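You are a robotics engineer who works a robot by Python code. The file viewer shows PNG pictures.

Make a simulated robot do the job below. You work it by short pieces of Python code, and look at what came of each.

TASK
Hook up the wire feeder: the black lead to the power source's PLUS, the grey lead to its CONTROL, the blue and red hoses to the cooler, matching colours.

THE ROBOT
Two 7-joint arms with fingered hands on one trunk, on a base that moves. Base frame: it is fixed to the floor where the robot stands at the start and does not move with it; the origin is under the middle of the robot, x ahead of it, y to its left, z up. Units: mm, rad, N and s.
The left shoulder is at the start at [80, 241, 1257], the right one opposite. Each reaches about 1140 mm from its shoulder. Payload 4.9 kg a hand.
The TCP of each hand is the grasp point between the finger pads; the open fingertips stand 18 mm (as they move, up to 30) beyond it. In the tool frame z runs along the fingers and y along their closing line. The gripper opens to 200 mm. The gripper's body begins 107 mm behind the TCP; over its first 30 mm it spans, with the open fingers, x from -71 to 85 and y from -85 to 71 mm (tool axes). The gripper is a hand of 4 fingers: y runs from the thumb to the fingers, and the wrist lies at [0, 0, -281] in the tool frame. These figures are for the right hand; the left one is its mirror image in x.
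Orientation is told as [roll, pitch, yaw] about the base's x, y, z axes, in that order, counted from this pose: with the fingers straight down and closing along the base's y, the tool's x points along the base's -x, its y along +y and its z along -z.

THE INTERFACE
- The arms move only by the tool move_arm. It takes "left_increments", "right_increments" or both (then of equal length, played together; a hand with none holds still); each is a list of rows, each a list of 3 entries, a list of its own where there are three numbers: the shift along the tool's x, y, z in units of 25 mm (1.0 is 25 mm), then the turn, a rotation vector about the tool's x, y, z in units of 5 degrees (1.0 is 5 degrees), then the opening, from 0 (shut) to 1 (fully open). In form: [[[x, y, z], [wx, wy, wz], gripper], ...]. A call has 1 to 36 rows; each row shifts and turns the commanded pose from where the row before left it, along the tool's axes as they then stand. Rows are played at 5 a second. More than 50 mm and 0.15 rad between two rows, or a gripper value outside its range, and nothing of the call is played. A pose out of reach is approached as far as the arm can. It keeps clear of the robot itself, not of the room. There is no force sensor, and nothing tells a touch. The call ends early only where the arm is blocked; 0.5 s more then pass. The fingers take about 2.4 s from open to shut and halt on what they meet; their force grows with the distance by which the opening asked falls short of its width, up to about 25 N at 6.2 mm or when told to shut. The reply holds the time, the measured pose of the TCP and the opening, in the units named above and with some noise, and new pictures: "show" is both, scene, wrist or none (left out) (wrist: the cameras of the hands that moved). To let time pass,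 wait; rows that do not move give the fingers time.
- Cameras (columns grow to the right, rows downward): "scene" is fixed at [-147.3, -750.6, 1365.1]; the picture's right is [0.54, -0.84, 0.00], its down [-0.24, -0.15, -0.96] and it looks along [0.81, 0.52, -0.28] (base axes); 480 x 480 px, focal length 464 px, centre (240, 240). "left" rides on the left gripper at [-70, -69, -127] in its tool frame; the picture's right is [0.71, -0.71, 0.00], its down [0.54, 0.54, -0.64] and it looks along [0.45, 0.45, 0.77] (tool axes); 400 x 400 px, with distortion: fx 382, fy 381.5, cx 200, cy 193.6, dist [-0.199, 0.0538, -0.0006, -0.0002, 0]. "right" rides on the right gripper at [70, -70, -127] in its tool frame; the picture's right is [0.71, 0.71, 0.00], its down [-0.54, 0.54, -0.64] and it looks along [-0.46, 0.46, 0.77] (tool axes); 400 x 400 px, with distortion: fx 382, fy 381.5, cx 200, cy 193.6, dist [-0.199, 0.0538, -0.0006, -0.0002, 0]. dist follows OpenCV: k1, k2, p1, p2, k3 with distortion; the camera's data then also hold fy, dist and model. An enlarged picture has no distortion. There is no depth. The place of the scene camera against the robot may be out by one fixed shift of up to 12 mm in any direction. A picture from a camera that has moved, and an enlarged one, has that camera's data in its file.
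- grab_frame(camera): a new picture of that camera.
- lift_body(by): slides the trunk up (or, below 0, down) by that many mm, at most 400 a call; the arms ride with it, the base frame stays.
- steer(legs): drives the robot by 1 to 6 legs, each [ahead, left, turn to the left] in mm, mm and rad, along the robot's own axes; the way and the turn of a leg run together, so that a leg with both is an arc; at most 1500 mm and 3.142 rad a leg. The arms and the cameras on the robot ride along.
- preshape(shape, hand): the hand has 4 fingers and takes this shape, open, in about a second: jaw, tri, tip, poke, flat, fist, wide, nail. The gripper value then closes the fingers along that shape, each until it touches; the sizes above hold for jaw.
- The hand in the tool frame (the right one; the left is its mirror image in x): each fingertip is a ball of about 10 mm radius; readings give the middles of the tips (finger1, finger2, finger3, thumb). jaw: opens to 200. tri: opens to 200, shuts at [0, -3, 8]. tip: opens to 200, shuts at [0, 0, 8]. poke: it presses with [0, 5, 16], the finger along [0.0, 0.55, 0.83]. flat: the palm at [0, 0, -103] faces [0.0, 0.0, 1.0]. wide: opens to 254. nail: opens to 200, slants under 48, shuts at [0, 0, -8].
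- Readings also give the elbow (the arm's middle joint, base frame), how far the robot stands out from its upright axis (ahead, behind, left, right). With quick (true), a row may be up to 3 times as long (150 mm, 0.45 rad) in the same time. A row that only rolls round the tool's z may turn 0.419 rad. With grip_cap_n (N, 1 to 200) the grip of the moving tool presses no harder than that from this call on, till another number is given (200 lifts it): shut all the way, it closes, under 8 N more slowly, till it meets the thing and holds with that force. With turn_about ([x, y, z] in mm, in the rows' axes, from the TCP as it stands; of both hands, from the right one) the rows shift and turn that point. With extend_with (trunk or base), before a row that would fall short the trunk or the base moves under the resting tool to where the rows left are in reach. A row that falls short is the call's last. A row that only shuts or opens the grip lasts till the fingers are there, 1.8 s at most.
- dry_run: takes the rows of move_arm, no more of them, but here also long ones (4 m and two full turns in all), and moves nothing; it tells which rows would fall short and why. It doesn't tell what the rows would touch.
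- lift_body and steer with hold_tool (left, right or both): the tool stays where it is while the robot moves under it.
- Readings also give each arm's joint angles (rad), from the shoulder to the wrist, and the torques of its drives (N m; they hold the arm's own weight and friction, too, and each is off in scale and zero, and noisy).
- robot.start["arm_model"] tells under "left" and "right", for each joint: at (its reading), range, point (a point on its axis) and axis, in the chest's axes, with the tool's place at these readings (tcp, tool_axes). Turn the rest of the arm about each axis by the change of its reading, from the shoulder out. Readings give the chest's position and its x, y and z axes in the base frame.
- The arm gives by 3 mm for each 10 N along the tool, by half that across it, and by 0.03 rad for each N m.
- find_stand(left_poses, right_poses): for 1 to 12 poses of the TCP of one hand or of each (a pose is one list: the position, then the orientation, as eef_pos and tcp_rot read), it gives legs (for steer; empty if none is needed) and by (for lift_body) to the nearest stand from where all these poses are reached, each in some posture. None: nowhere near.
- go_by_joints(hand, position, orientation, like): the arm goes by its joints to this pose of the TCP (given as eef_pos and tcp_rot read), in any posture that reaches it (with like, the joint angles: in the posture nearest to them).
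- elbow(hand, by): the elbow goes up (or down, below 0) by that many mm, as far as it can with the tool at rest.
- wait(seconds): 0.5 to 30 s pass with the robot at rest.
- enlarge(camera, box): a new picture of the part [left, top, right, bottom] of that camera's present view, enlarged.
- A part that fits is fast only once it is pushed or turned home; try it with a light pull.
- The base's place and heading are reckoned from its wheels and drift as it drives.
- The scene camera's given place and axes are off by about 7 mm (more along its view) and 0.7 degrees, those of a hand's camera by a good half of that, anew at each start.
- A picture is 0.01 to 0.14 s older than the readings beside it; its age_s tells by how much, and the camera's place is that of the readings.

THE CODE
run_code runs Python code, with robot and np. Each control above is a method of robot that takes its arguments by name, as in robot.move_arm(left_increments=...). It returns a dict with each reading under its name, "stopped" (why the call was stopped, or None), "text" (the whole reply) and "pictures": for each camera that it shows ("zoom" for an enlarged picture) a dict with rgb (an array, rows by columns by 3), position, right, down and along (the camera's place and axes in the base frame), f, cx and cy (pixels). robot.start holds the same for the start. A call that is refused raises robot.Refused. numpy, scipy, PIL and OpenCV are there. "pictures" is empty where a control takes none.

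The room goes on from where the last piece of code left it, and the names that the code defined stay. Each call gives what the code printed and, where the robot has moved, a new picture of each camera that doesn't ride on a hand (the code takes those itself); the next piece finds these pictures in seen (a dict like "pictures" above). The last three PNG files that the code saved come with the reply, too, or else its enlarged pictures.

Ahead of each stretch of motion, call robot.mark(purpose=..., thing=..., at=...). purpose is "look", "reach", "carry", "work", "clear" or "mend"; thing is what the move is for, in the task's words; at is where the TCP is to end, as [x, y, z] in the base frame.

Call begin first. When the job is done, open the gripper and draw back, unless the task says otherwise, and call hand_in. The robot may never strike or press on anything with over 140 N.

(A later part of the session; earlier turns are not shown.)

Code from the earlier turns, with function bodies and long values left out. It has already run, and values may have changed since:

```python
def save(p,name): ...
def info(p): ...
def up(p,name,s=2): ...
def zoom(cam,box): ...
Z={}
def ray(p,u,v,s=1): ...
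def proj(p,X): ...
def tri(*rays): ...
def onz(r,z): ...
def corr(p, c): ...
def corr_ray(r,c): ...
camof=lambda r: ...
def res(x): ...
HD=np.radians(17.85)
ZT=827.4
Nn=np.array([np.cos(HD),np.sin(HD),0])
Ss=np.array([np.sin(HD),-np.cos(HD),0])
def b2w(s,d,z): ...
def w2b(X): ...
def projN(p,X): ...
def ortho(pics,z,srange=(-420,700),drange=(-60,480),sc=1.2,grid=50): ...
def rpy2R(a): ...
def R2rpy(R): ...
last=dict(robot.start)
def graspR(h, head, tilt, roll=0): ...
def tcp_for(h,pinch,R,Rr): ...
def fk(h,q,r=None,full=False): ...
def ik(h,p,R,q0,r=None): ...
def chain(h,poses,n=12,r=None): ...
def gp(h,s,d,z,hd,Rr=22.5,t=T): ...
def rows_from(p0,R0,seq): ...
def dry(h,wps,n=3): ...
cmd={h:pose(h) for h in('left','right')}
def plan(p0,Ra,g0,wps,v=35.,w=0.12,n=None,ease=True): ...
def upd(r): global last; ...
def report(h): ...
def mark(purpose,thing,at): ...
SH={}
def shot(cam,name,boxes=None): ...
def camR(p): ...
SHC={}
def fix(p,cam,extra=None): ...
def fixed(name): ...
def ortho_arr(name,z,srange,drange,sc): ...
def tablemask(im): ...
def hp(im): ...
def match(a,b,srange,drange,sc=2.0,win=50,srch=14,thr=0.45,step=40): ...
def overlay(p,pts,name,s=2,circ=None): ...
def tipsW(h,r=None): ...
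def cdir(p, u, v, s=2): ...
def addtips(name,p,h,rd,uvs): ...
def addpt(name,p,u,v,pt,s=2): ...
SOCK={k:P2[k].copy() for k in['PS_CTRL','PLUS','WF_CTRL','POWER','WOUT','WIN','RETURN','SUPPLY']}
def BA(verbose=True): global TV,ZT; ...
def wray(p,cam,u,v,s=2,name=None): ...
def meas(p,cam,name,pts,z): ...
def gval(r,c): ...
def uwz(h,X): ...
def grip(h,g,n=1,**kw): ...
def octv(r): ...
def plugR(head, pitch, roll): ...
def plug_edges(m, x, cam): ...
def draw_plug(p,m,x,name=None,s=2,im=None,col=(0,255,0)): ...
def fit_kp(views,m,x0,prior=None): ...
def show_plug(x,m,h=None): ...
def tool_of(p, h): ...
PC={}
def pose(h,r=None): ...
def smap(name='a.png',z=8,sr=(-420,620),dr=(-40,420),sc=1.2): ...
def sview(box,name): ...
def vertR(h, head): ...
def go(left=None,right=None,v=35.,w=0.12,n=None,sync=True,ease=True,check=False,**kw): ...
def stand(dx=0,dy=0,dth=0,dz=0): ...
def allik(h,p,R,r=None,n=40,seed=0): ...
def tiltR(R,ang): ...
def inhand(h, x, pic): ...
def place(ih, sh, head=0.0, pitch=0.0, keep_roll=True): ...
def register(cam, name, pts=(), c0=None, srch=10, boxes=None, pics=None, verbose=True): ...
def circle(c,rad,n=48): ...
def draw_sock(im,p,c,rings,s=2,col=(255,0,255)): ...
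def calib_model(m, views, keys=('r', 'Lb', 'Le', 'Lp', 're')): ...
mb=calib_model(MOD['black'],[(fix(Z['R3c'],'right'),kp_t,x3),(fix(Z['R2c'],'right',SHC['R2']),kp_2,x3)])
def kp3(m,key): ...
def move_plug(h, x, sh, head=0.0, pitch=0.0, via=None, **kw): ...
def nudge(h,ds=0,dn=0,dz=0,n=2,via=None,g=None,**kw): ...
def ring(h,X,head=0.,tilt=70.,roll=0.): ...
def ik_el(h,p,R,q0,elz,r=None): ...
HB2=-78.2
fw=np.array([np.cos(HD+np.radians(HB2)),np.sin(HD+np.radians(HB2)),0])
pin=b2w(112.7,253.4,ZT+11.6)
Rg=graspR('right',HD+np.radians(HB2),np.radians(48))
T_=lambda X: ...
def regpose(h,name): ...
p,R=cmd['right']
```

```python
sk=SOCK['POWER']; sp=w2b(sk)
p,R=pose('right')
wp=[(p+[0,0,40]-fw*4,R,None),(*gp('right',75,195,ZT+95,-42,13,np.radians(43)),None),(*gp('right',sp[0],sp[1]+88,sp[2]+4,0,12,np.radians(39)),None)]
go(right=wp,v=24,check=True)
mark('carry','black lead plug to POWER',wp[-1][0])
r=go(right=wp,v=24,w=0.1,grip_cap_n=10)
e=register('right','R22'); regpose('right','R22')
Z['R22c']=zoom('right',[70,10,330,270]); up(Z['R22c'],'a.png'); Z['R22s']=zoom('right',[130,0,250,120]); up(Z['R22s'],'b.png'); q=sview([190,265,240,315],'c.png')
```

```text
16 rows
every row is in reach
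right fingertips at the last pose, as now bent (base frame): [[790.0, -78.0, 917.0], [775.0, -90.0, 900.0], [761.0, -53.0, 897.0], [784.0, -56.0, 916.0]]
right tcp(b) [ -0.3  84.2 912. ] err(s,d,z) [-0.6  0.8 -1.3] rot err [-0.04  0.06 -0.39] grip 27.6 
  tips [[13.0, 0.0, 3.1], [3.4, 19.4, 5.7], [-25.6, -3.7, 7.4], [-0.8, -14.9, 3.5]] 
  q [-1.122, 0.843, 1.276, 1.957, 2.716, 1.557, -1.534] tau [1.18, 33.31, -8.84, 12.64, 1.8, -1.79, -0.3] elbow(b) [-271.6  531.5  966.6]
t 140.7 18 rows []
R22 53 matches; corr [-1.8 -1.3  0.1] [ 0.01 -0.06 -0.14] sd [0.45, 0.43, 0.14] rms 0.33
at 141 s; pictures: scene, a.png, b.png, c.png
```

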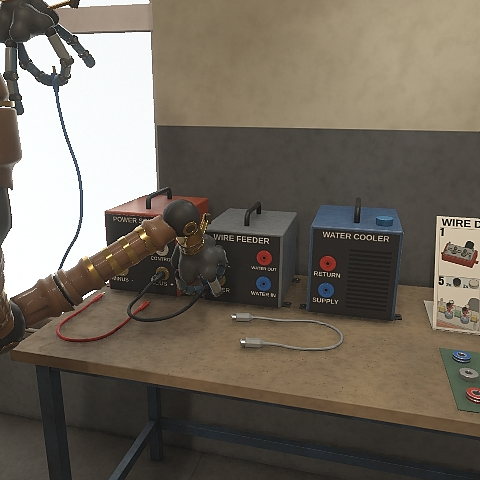

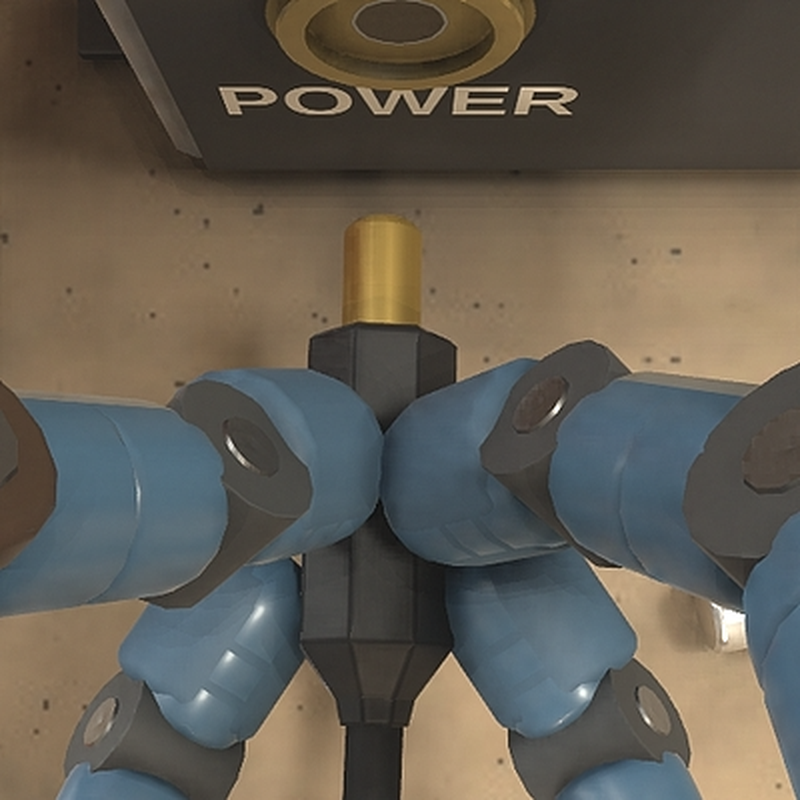

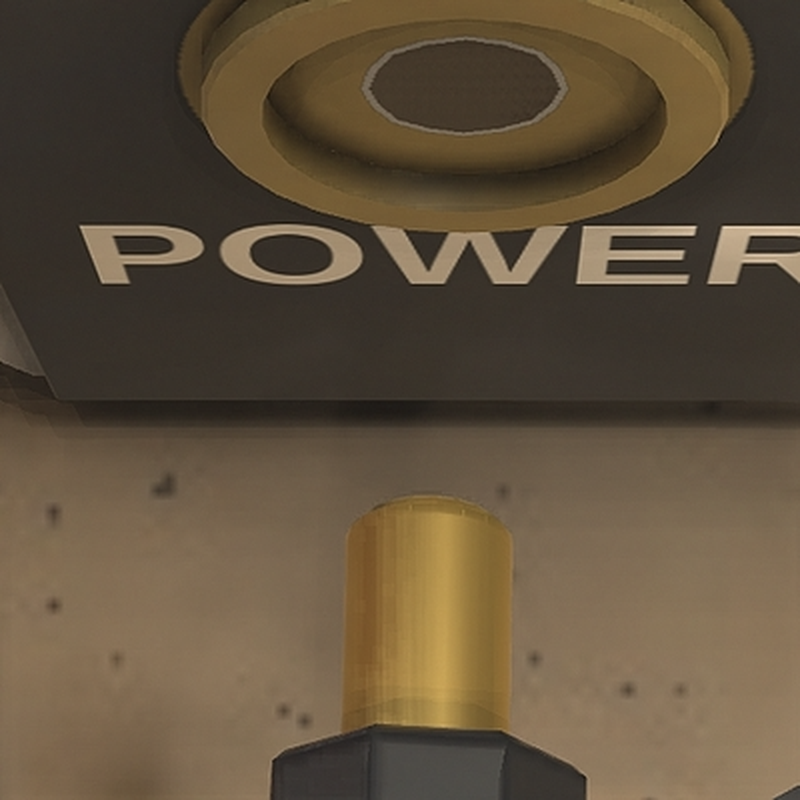

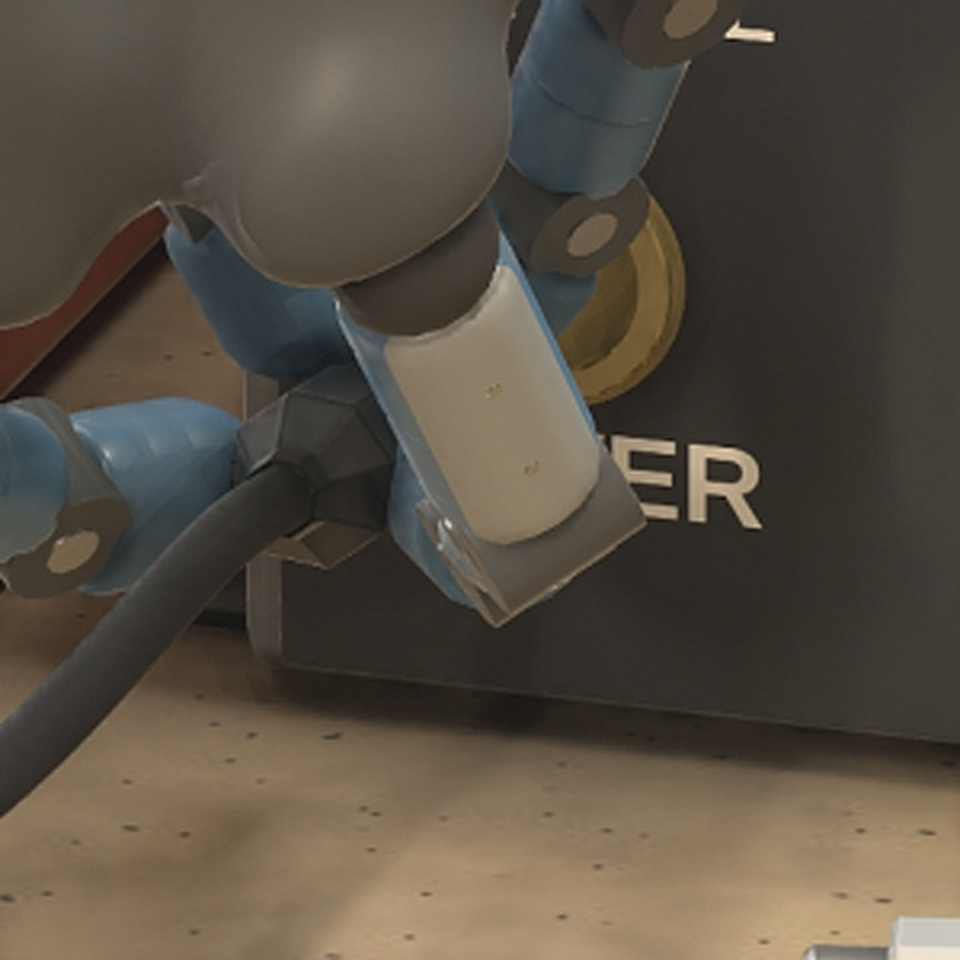

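```python
e=register('right','R22',pts=[(cdir(Z['R22s'],465,86),sk)],pics=True); regpose('right','R22')
p22=fix(Z['R22c'],'right',e); qz=fix(Z['R22s'],'right',e)
x22=fit_kp([(p22,dict(s7=(358,328),s0=(419,331),s6=(308,343),s1=(457,350),b7=(354,643),b0=(413,643),b6=(300,637),b1=(452,645),e7=(366,725),e0=(392,724),t=(383,213))),(qz,dict(s6=(273,768),s7=(372,737),s0=(500,742),s1=(586,780),t=(430,495))),(q,dict(b7=(293,392),b0=(354,404),b1=(391,458),b2=(385,528),ec=(272,497)))],mb,np.r_[sk-Nn*48,HD,-0.1,0.1]); show_plug(x22,mb,'right'); print(w2b(sk))
draw_plug(p22,mb,x22,'a.png'); draw_sock(draw_plug(q,mb,x22),q,sk,[(7.3,0),(15,2.5),(19.5,2.5)]).save('b.png')
```

```text
R22 53 matches; corr [-1.5 -1.1  0.2] [ 0.04 -0.13 -0.13] sd [0.41, 0.42, 0.14] rms 0.35
rms 2.62 sd [0.1 0.1 0.3] [0.2 0.3 0.7]
shoulder(b) [ -2.9  51.5 894.1] tip(b) [ -2.7  30.6 890.9] head/pitch/roll [-0.6 -8.7  5.5]
  angle to tool z 42.3 tips in plug axes (nose,right,up): [array([-25.9,   9.8,  18.3]), array([-37.8,  18.4,   2.2]), array([-39.5, -17.9,  -5.6]), array([-25.2, -10.4,  16.7])]
[  0.2  -0.3 895.5]
at 141 s; pictures: a.png, b.png
```

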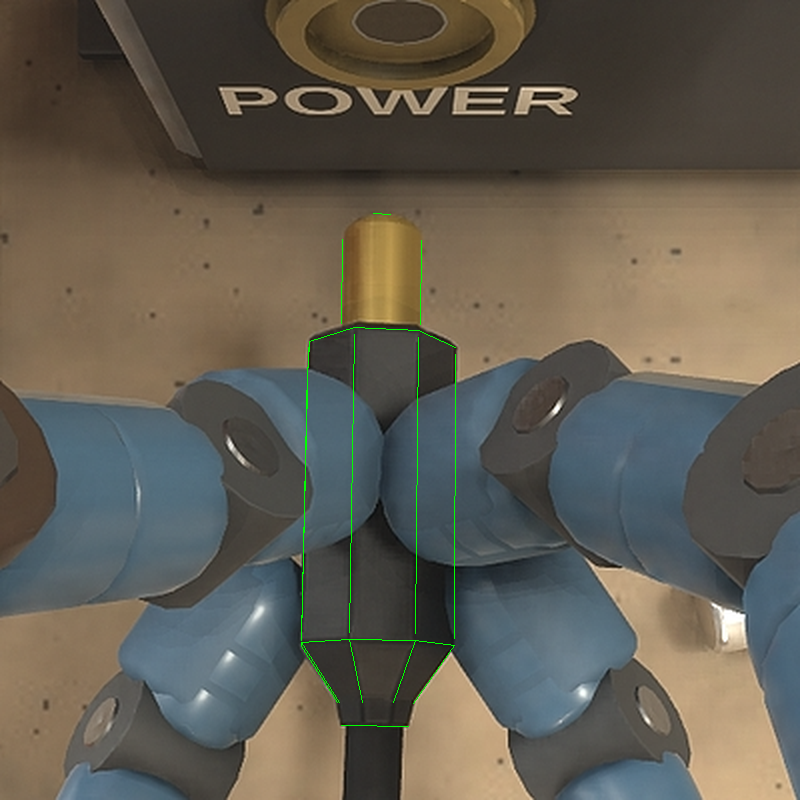

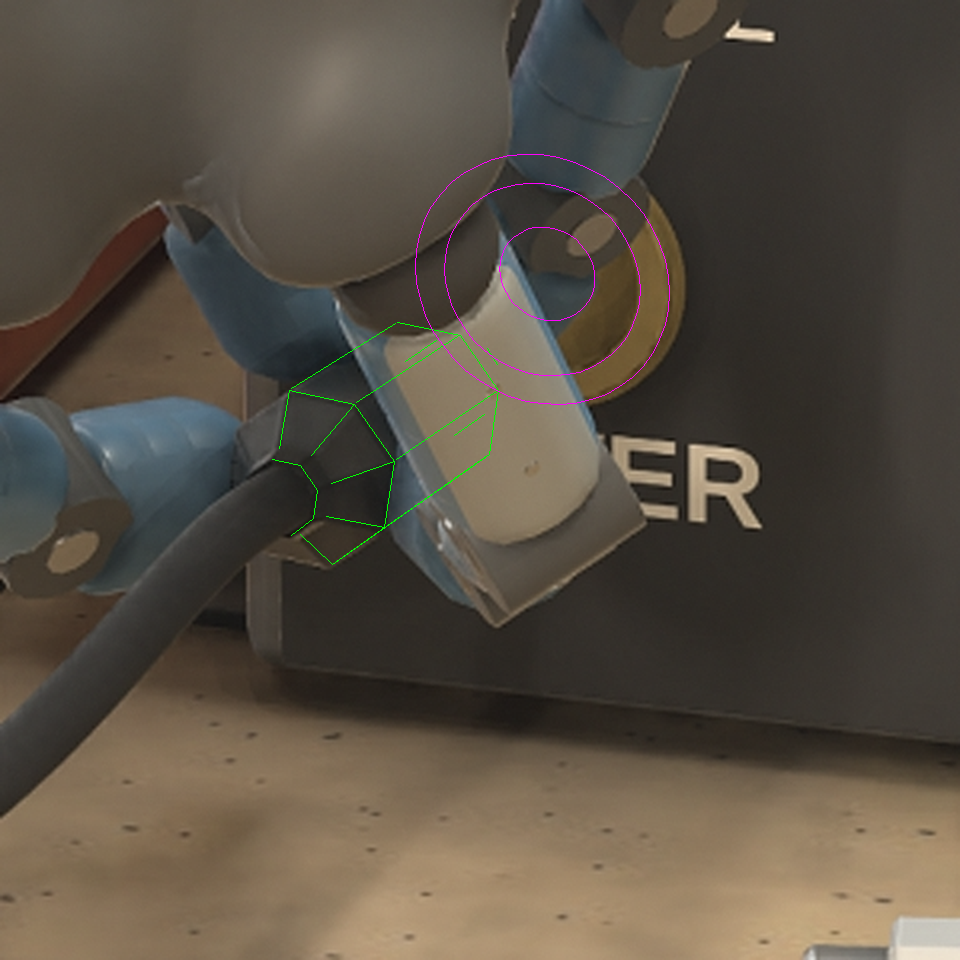

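```python
def plug_target(h,x,sh,head=0.,pitch=0.):
    p,R=pose(h); D=plugR(HD+np.radians(head),np.radians(pitch),0)@plugR(x[3],x[4],0).T; return np.array(sh)+D@(p-x[:3]),D@R
tg=plug_target('right',x22,sk-Nn*(mb['Lp']+4))
for ez in(960,1020,1080,1140):
    qq,e_,el=ik_el('right',*tg,np.array(last['right_joint angles']),ez); print(np.array2string(qq,precision=2),el)
```

```text
[-1.15  0.83  1.35  1.93  2.87  1.4  -1.58] [-274.   543.2  960. ]
[-1.18  1.01  1.51  1.93  2.78  1.33 -1.78] [-315.7  520.7 1020. ]
[-1.18  1.17  1.64  1.93  2.72  1.27 -1.94] [-339.5  500.  1080. ]
[-1.16  1.32  1.75  1.93  2.67  1.2  -2.1 ] [-349.6  480.8 1140. ]
at 141 s; pictures: none, as the robot has not moved
```

```python
mark('carry','black lead plug to POWER',tg[0])
p0=pose('right')
r=robot.elbow(hand='right',by=75); upd(r); PC[('right',last['time_s'],'avg')]=p0
r=go(right=[(*tg,None)],n=5)
xe=np.r_[sk-Nn*(mb['Lp']+4),HD,0,x22[5]]
Z['R23s']=zoom('right',[130,30,250,150]); Z['R23c']=zoom('right',[70,10,330,270]); e=register('right','R23')
qz=fix(Z['R23s'],'right',e); draw_sock(draw_plug(qz,mb,xe),qz,sk,[(7.3,0)]).save('a.png')
q=sview([190,265,240,315],'b.png'); draw_plug(q,mb,xe,'b.png')
```

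```text
right tcp(b) [  4.3  60.3 908.5] err(s,d,z) [2.5 1.2 0.3] rot err [ 0.01  0.05 -0.1 ] grip 28.4 
  tips [[13.0, 0.0, 3.1], [3.4, 19.4, 5.7], [-25.6, -3.7, 7.4], [-0.8, -14.9, 3.5]] 
  q [-1.182, 0.993, 1.504, 1.946, 2.791, 1.347, -1.765] tau [1.39, 34.27, -10.24, 11.1, 2.38, -1.67, -0.27] elbow(b) [-311.7  522.2 1016.3]
t 143.5 5 rows []
R23 10 matches; corr [ 0.  -0.1 -0. ] [ 0.01 -0.02 -0.05] sd [0.48, 0.5, 0.65] rms 0.23
at 144 s; pictures: scene, a.png, b.png
```

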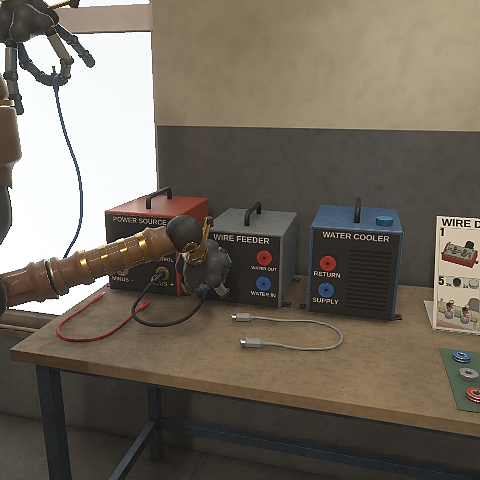

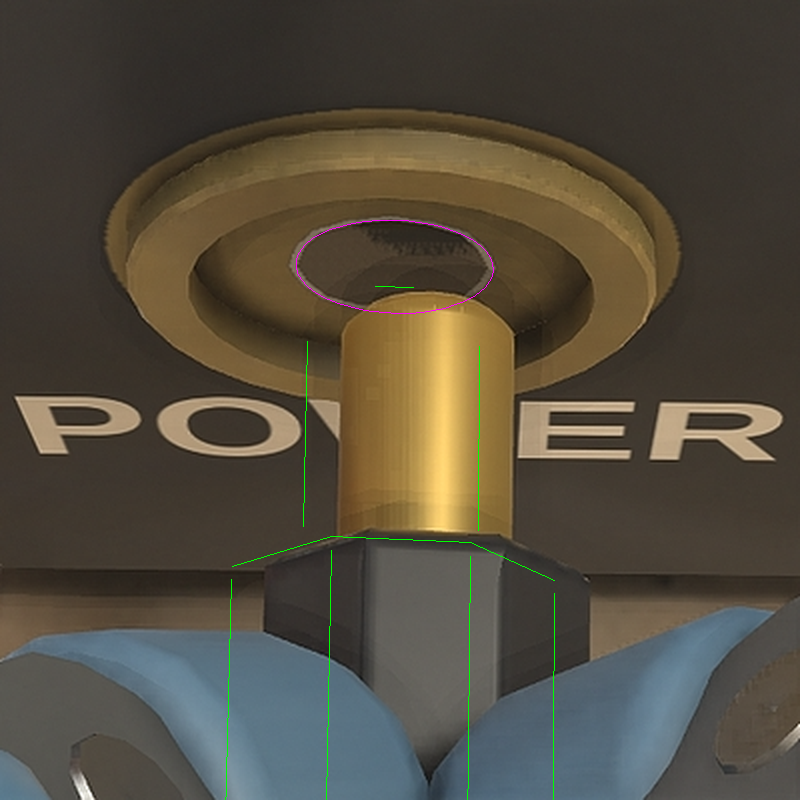

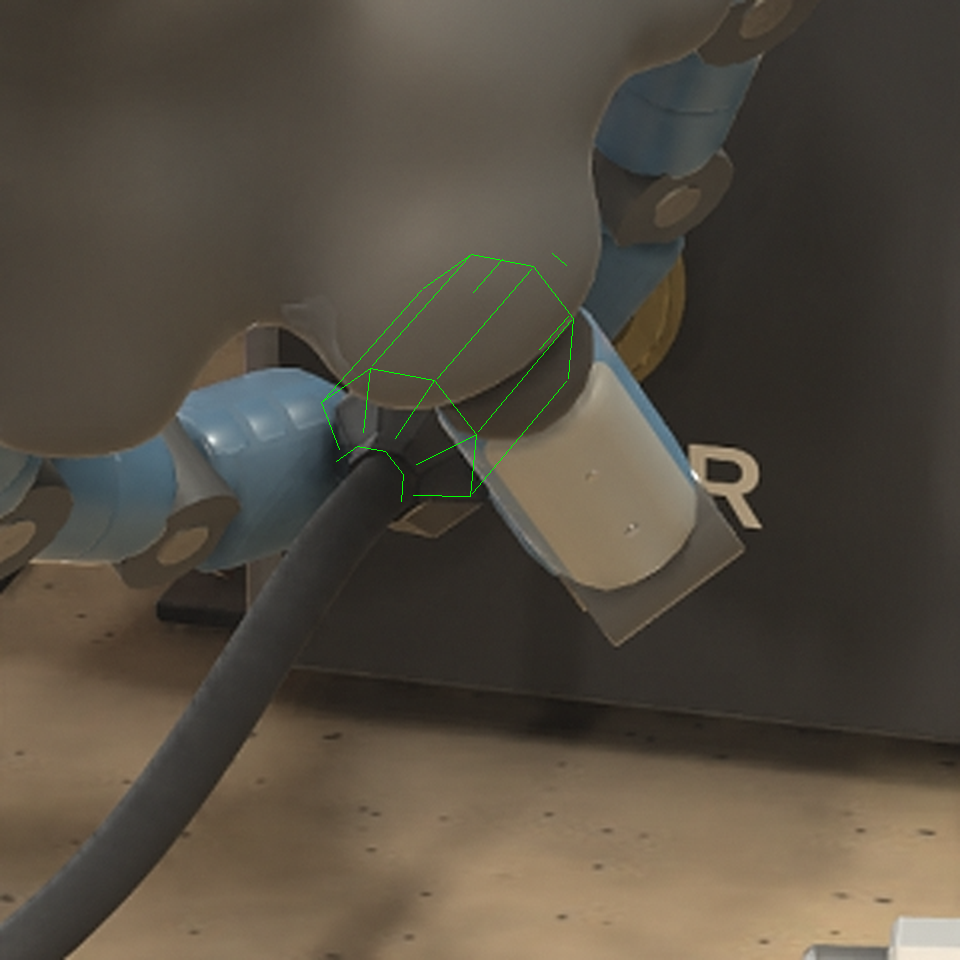

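```python
mark('work','black lead plug into POWER',cmd['right'][0]+Nn*25)
r=nudge('right',-2.5,15,0,n=5,via=(-2.7,1.0,0),grip_cap_n=14)
Z['R24c']=zoom('right',[70,10,330,270]); up(Z['R24c'],'a.png'); Z['R24s']=zoom('right',[130,50,250,170]); up(Z['R24s'],'b.png')
```

```text
right tcp(b) [  3.7  50.4 911.8] err(s,d,z) [4.4 6.3 3.6] rot err [-0.18  0.53 -0.05] grip 28.8 
  tips [[10.3, -0.2, 1.9], [4.3, 20.0, 5.2], [-26.3, -1.8, 5.8], [0.3, -12.6, 3.1]] 
  q [-1.162, 1.002, 1.484, 1.913, 2.766, 1.34, -1.751] tau [0.74, 40.28, -13.59, 4.95, 5.48, -3.54, -0.25] elbow(b) [-306.5  520.2 1020.7]
t 145.0 5 rows []
at 145 s; pictures: scene, a.png, b.png
```

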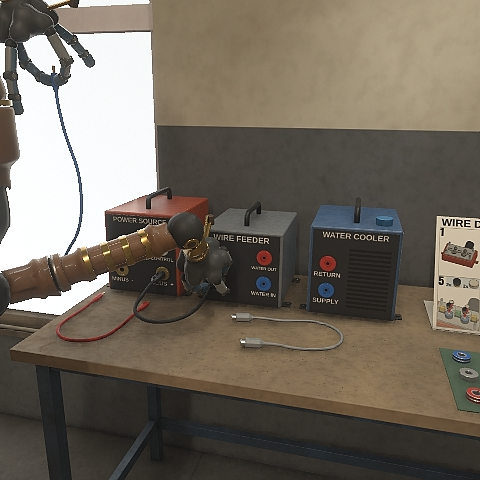

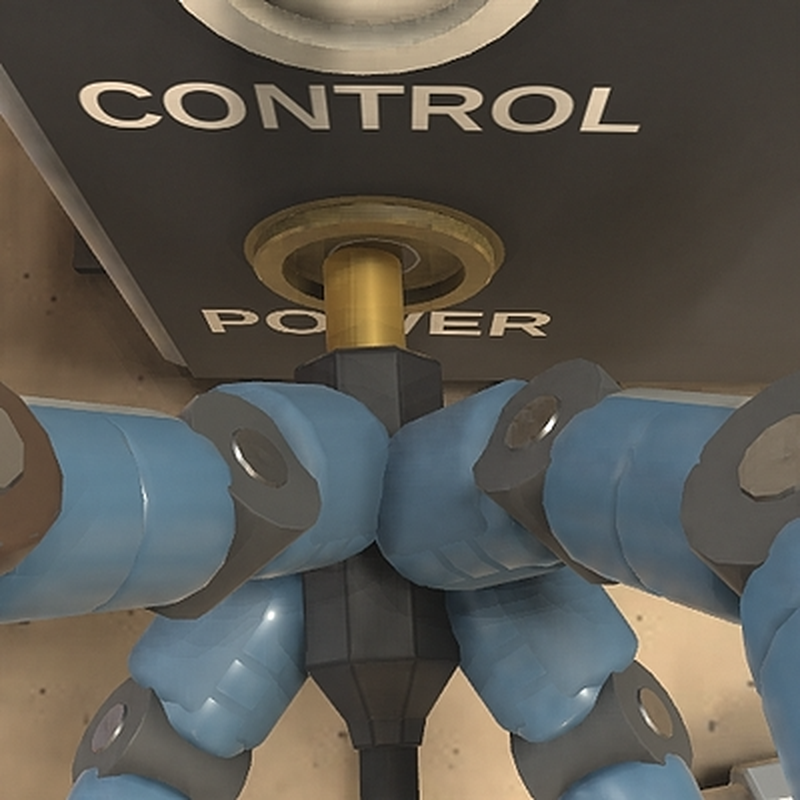

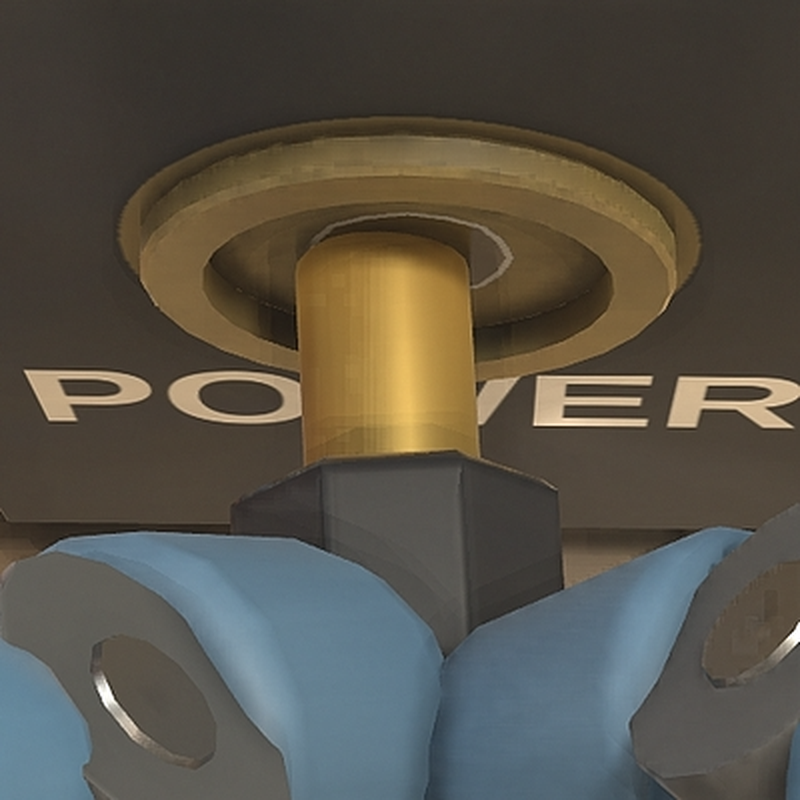

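```python
mark('mend','black lead plug into POWER',cmd['right'][0]-Nn*12)
r=nudge('right',1.0,-12,1.0,n=5,via=(0,-21,0))
Z['R25c']=zoom('right',[70,10,330,270]); up(Z['R25c'],'a.png'); Z['R25s']=zoom('right',[130,30,250,150]); up(Z['R25s'],'b.png'); q=sview([190,265,240,315],'c.png')
e=register('right','R25')
```

```text
right tcp(b) [  2.8  55.9 908.7] err(s,d,z) [ 2.5 -0.2 -0.5] rot err [0.01 0.06 0.03] grip 28.4 
  tips [[9.9, 0.8, 0.6], [5.2, 18.3, 3.4], [-25.5, -3.0, 6.4], [0.3, -12.6, 3.1]] 
  q [-1.18, 0.997, 1.499, 1.937, 2.784, 1.342, -1.759] tau [1.11, 34.15, -10.46, 11.5, 2.35, -1.66, -0.36] elbow(b) [-310.8  522.9 1015.9]
t 146.7 5 rows []
R25 14 matches; corr [-1.5 -0.7 -1.3] [ 0.01 -0.06 -0.02] sd [0.53, 0.47, 0.51] rms 0.4
at 148 s; pictures: scene, a.png, b.png, c.png
```

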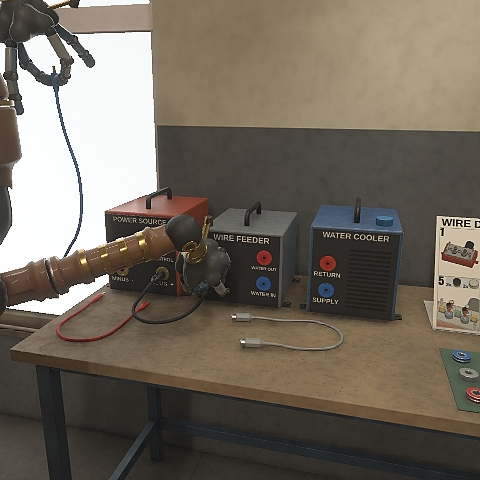

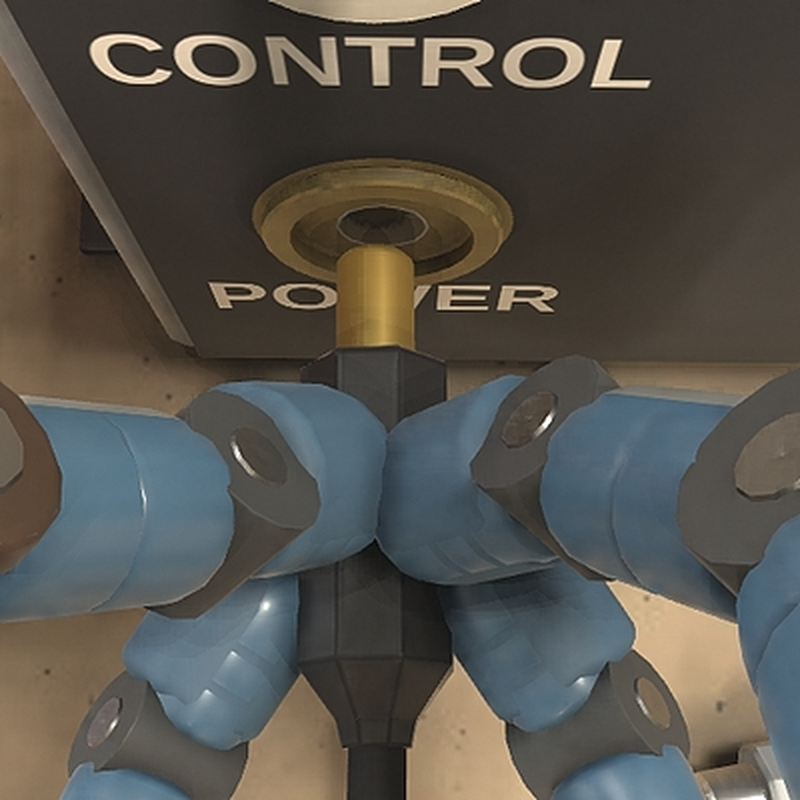

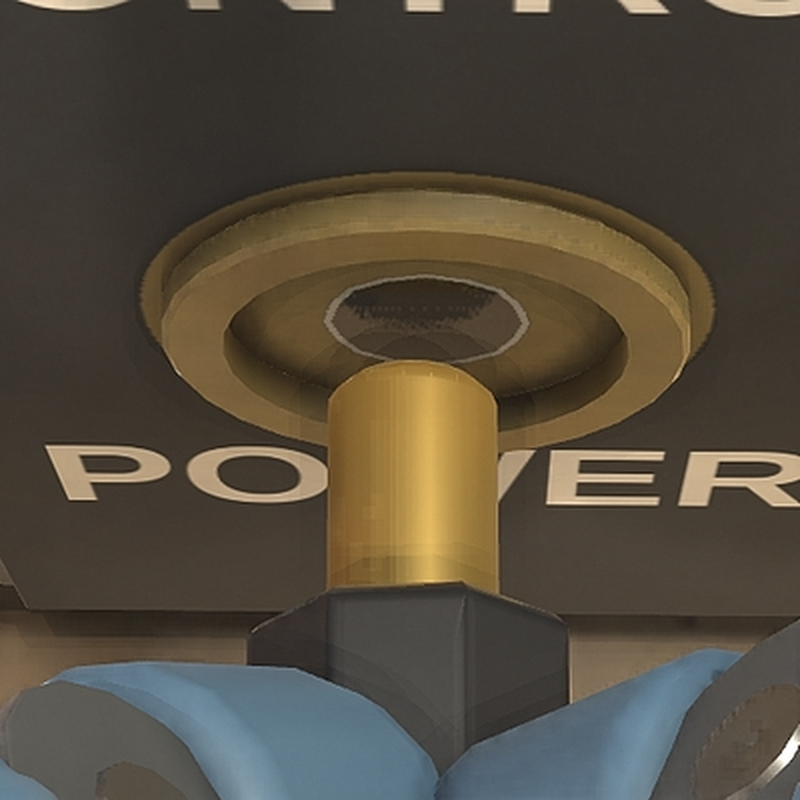

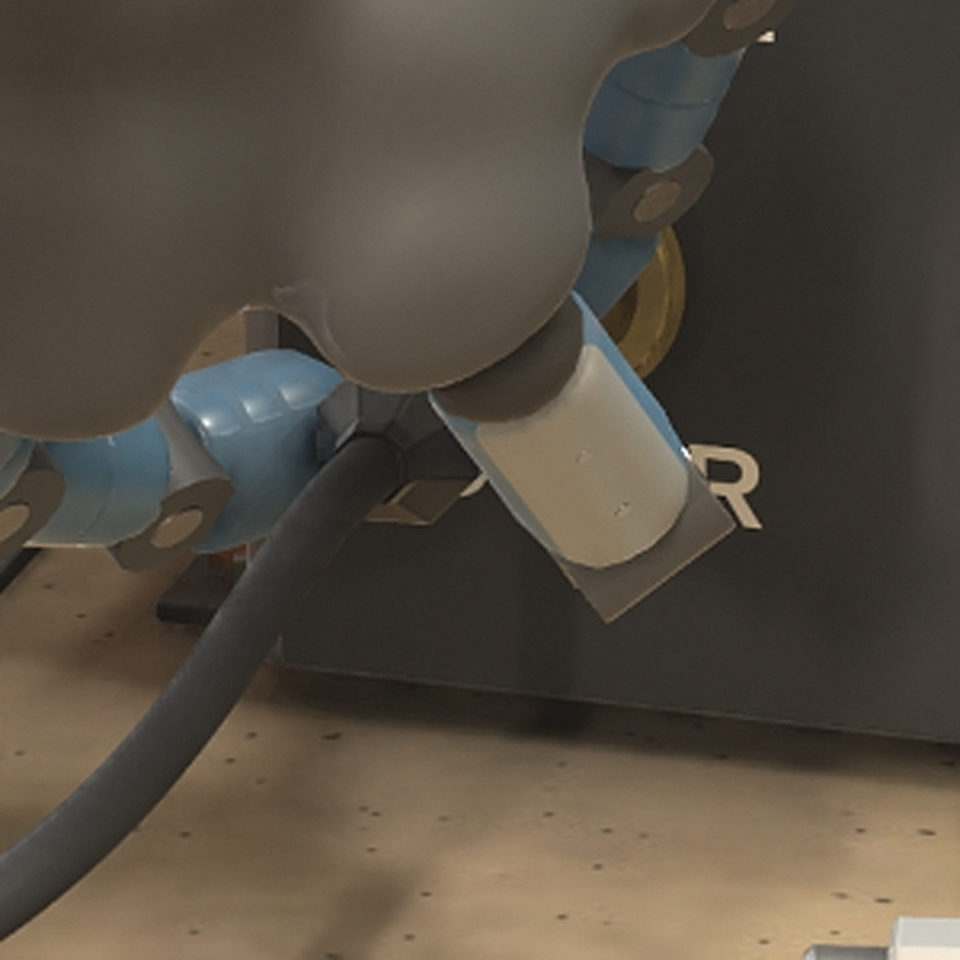

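```python
e=register('right','R25',pts=[(cdir(Z['R25s'],427,319),sk)],pics=True); regpose('right','R25')
p25=fix(Z['R25c'],'right',e); qz=fix(Z['R25s'],'right',e)
x25=fit_kp([(p25,dict(s7=(338,351),s0=(399,349),s6=(301,369),s1=(446,366),b7=(338,659),b0=(398,657),b6=(299,665),b1=(451,661),e7=(357,745),e0=(384,744),t=(376,244))),(qz,dict(s6=(248,636),s7=(330,600),s0=(466,596),s1=(568,632),t=(413,361))),(q,dict(ec=(364,468),b3=(431,524),b4=(365,519)))],mb,xe); show_plug(x25,mb,'right'); print(w2b(sk))
draw_plug(qz,mb,x25,'a.png'); draw_plug(q,mb,x25,'b.png')
tg=plug_target('right',x25,sk-Nn*(mb['Lp']+4),0,-2)
for ez in(1020,1080,1140):
    qq,e_,el=ik_el('right',*tg,np.array(last['right_joint angles']),ez); print(np.array2string(qq,precision=2),el)
```

```text
R25 14 matches; corr [-1.1 -0.4 -0.7] [ 0.01 -0.11  0.03] sd [0.46, 0.44, 0.34] rms 0.46
rms 1.74 sd [0.1 0.1 0.2] [0.2 0.3 0.6]
shoulder(b) [ -0.6  24.8 893.2] tip(b) [ -0.7   3.7 891.7] head/pitch/roll [ 0.4 -4.  -4.1]
  angle to tool z 38.3 tips in plug axes (nose,right,up): [array([-27.7,  11.6,  17.9]), array([-35.2,  19.6,   3.3]), array([-37. , -17.6,  -1.1]), array([-24. ,  -4.6,  19.7])]
[  0.2  -0.3 895.5]
[-1.19  1.01  1.54  1.94  2.82  1.3  -1.79] [-319.   522.9 1020. ]
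[-1.18  1.17  1.66  1.94  2.76  1.24 -1.96] [-342.   501.5 1080. ]
[-1.16  1.33  1.77  1.94  2.71  1.18 -2.12] [-351.5  481.5 1140. ]
at 148 s; pictures: a.png, b.png
```

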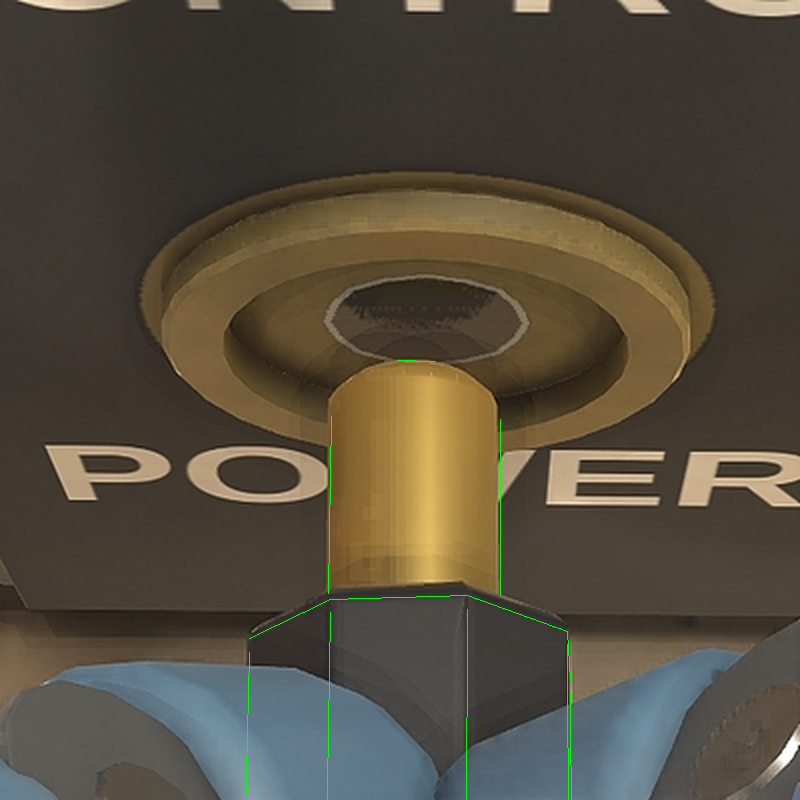

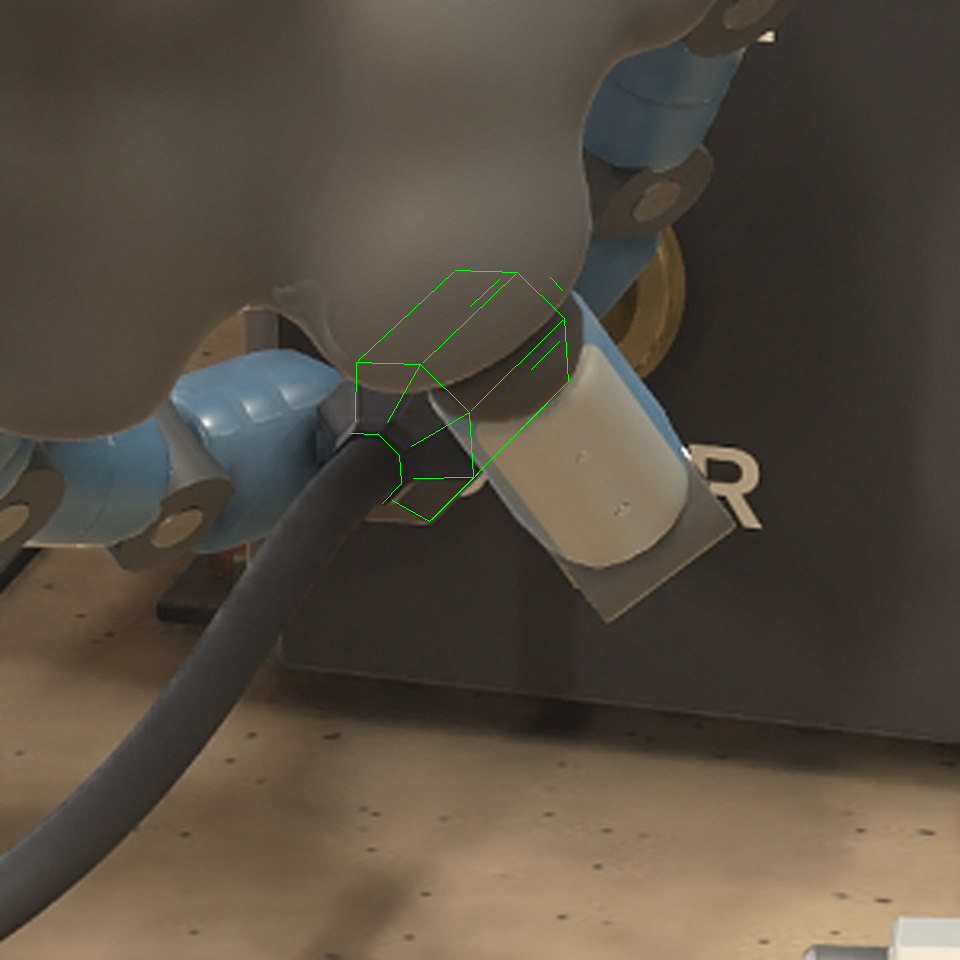

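```python
r=nudge('right',0.7,1.5,3.8,n=2)
Z['R26s']=zoom('right',[130,30,250,150]); e=register('right','R26')
xe=x25.copy(); xe[:3]+=0.7*Ss+1.5*Nn+[0,0,3.8]
qz=fix(Z['R26s'],'right',e); draw_sock(draw_plug(qz,mb,xe),qz,sk,[(7.3,0)]).save('a.png')
q=sview([190,265,240,315],'b.png'); draw_plug(q,mb,xe,'b.png')
```

```text
right tcp(b) [  3.   54.3 913.6] err(s,d,z) [ 2.  -0.3  0.6] rot err [0.02 0.07 0.02] grip 28.4 
  tips [[10.3, 1.2, 1.0], [4.9, 18.1, 5.3], [-25.5, -3.0, 6.4], [-0.4, -11.6, 2.6]] 
  q [-1.175, 1.002, 1.489, 1.937, 2.777, 1.347, -1.758] tau [1.13, 34.62, -10.49, 10.95, 2.39, -1.65, -0.32] elbow(b) [-309.4  522.2 1019.4]
t 148.6 2 rows []
R26 14 matches; corr [-0.7 -0.7 -0.4] [ 0.02 -0.04 -0.02] sd [0.5, 0.49, 0.5] rms 0.29
at 149 s; pictures: scene, a.png, b.png
```

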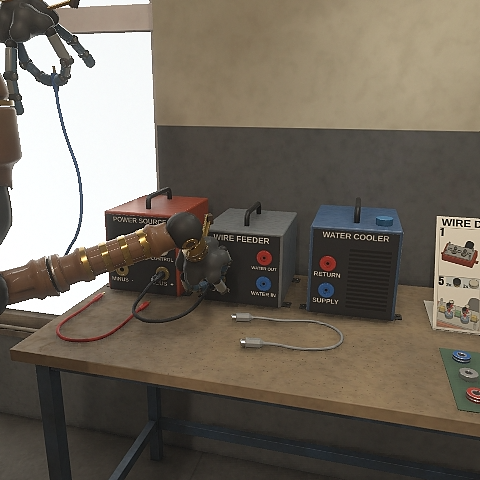

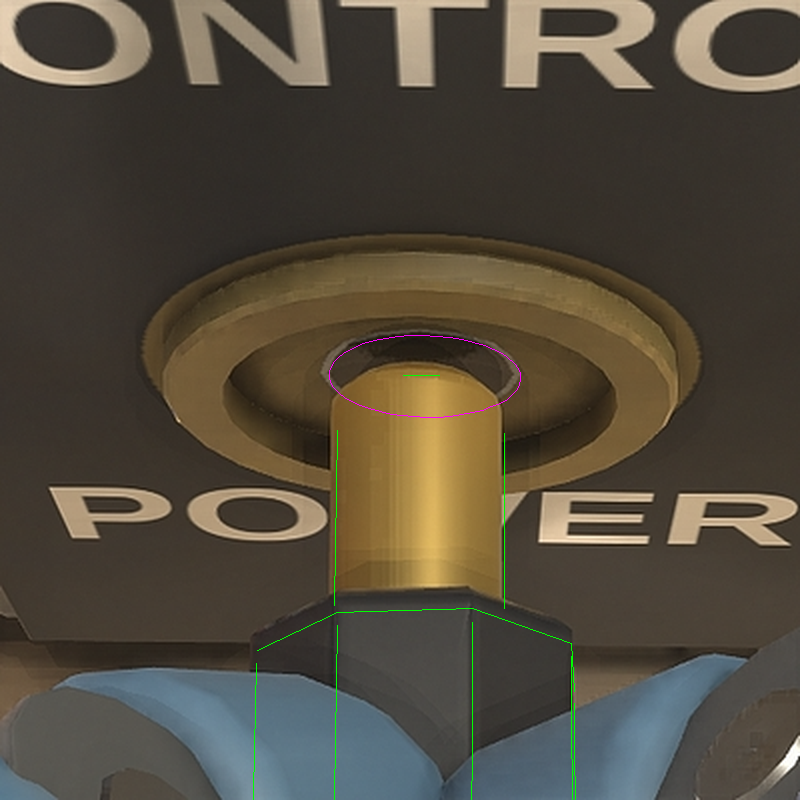

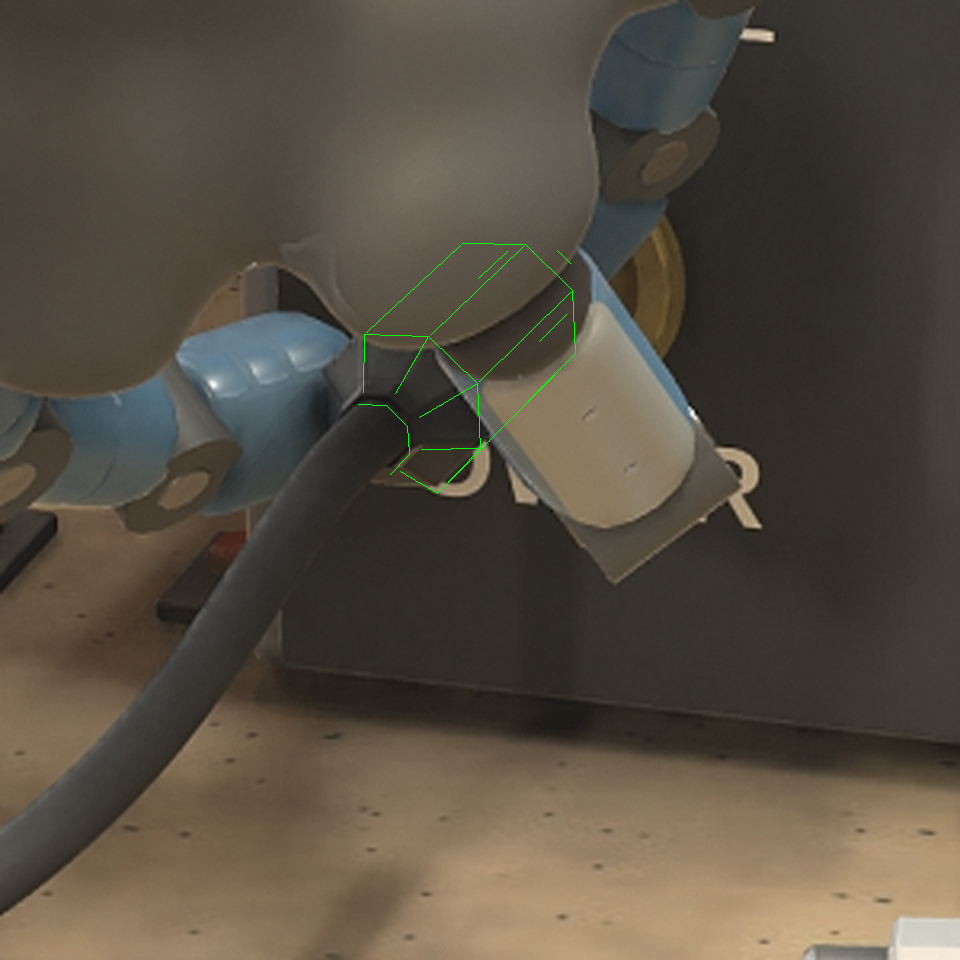

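```python
mark('work','black lead plug into POWER',cmd['right'][0]+Nn*25)
r=nudge('right',0.3,16,-3.0,n=5,via=(0.2,6,-0.7))
Z['R27s']=zoom('right',[130,60,250,180]); up(Z['R27s'],'a.png'); Z['R27c']=zoom('right',[70,10,330,270]); up(Z['R27c'],'b.png')
```

```text
right tcp(b) [  3.5  40.2 911. ] err(s,d,z) [2.2 1.6 1. ] rot err [ 0.    0.11 -0.02] grip 27.4 
  tips [[10.3, 1.2, 1.0], [3.3, 18.5, 6.0], [-26.0, -4.2, 6.3], [0.7, -10.7, 2.6]] 
  q [-1.15, 1.018, 1.482, 1.892, 2.763, 1.321, -1.756] tau [0.74, 36.18, -10.85, 9.24, 2.94, -1.97, -0.34] elbow(b) [-303.4  512.1 1026.4]
t 150.1 5 rows []
at 150 s; pictures: scene, a.png, b.png
```

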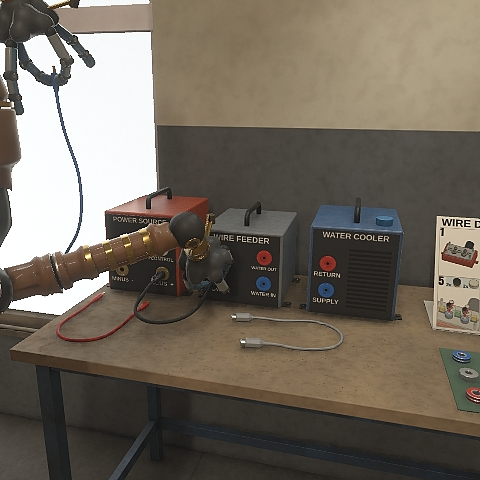

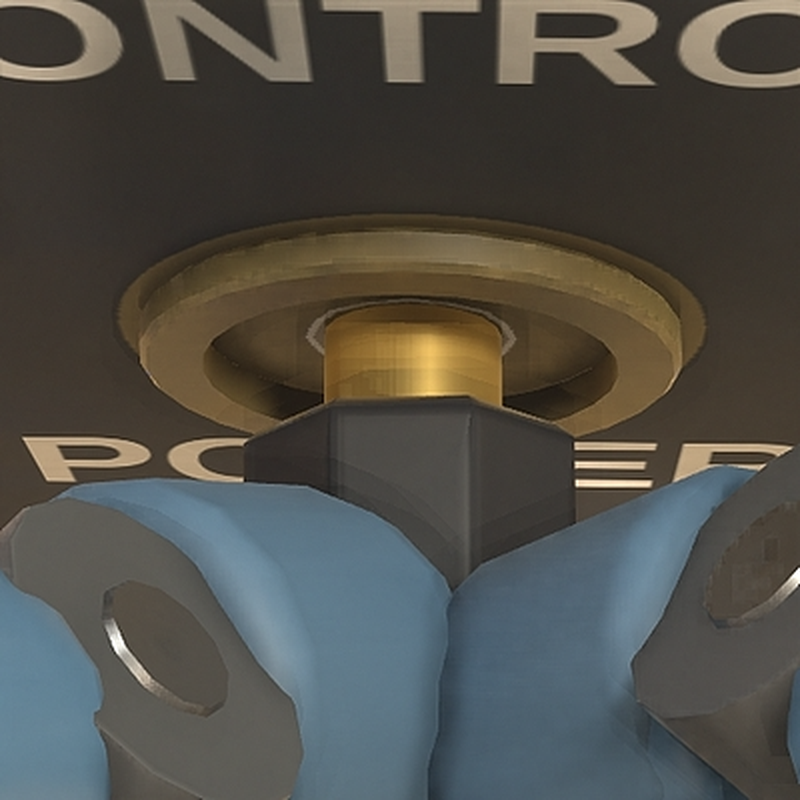

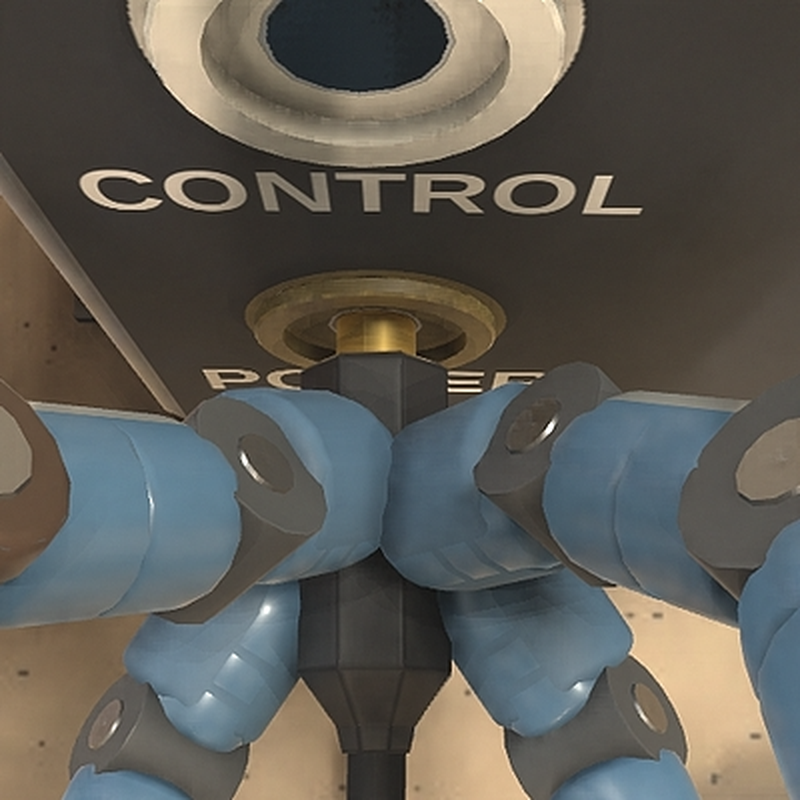

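```python
r=nudge('right',0,16,-1.5,n=5)
Z['R28s']=zoom('right',[130,70,250,190]); up(Z['R28s'],'a.png'); Z['R28c']=zoom('right',[70,10,330,270]); up(Z['R28c'],'b.png')
```

```text
right tcp(b) [  3.6  28.4 910. ] err(s,d,z) [2.3 5.8 1.5] rot err [-0.12  0.53  0.04] grip 27.8 
  tips [[8.9, 1.9, -0.3], [2.1, 20.3, 4.8], [-26.1, -2.4, 5.8], [0.2, -11.5, 2.4]] 
  q [-1.127, 1.026, 1.466, 1.85, 2.749, 1.309, -1.745] tau [1.65, 40.13, -13.0, 7.67, 4.64, -3.81, -0.26] elbow(b) [-300.5  503.3 1029.5]
t 151.6 5 rows []
at 152 s; pictures: scene, a.png, b.png
```

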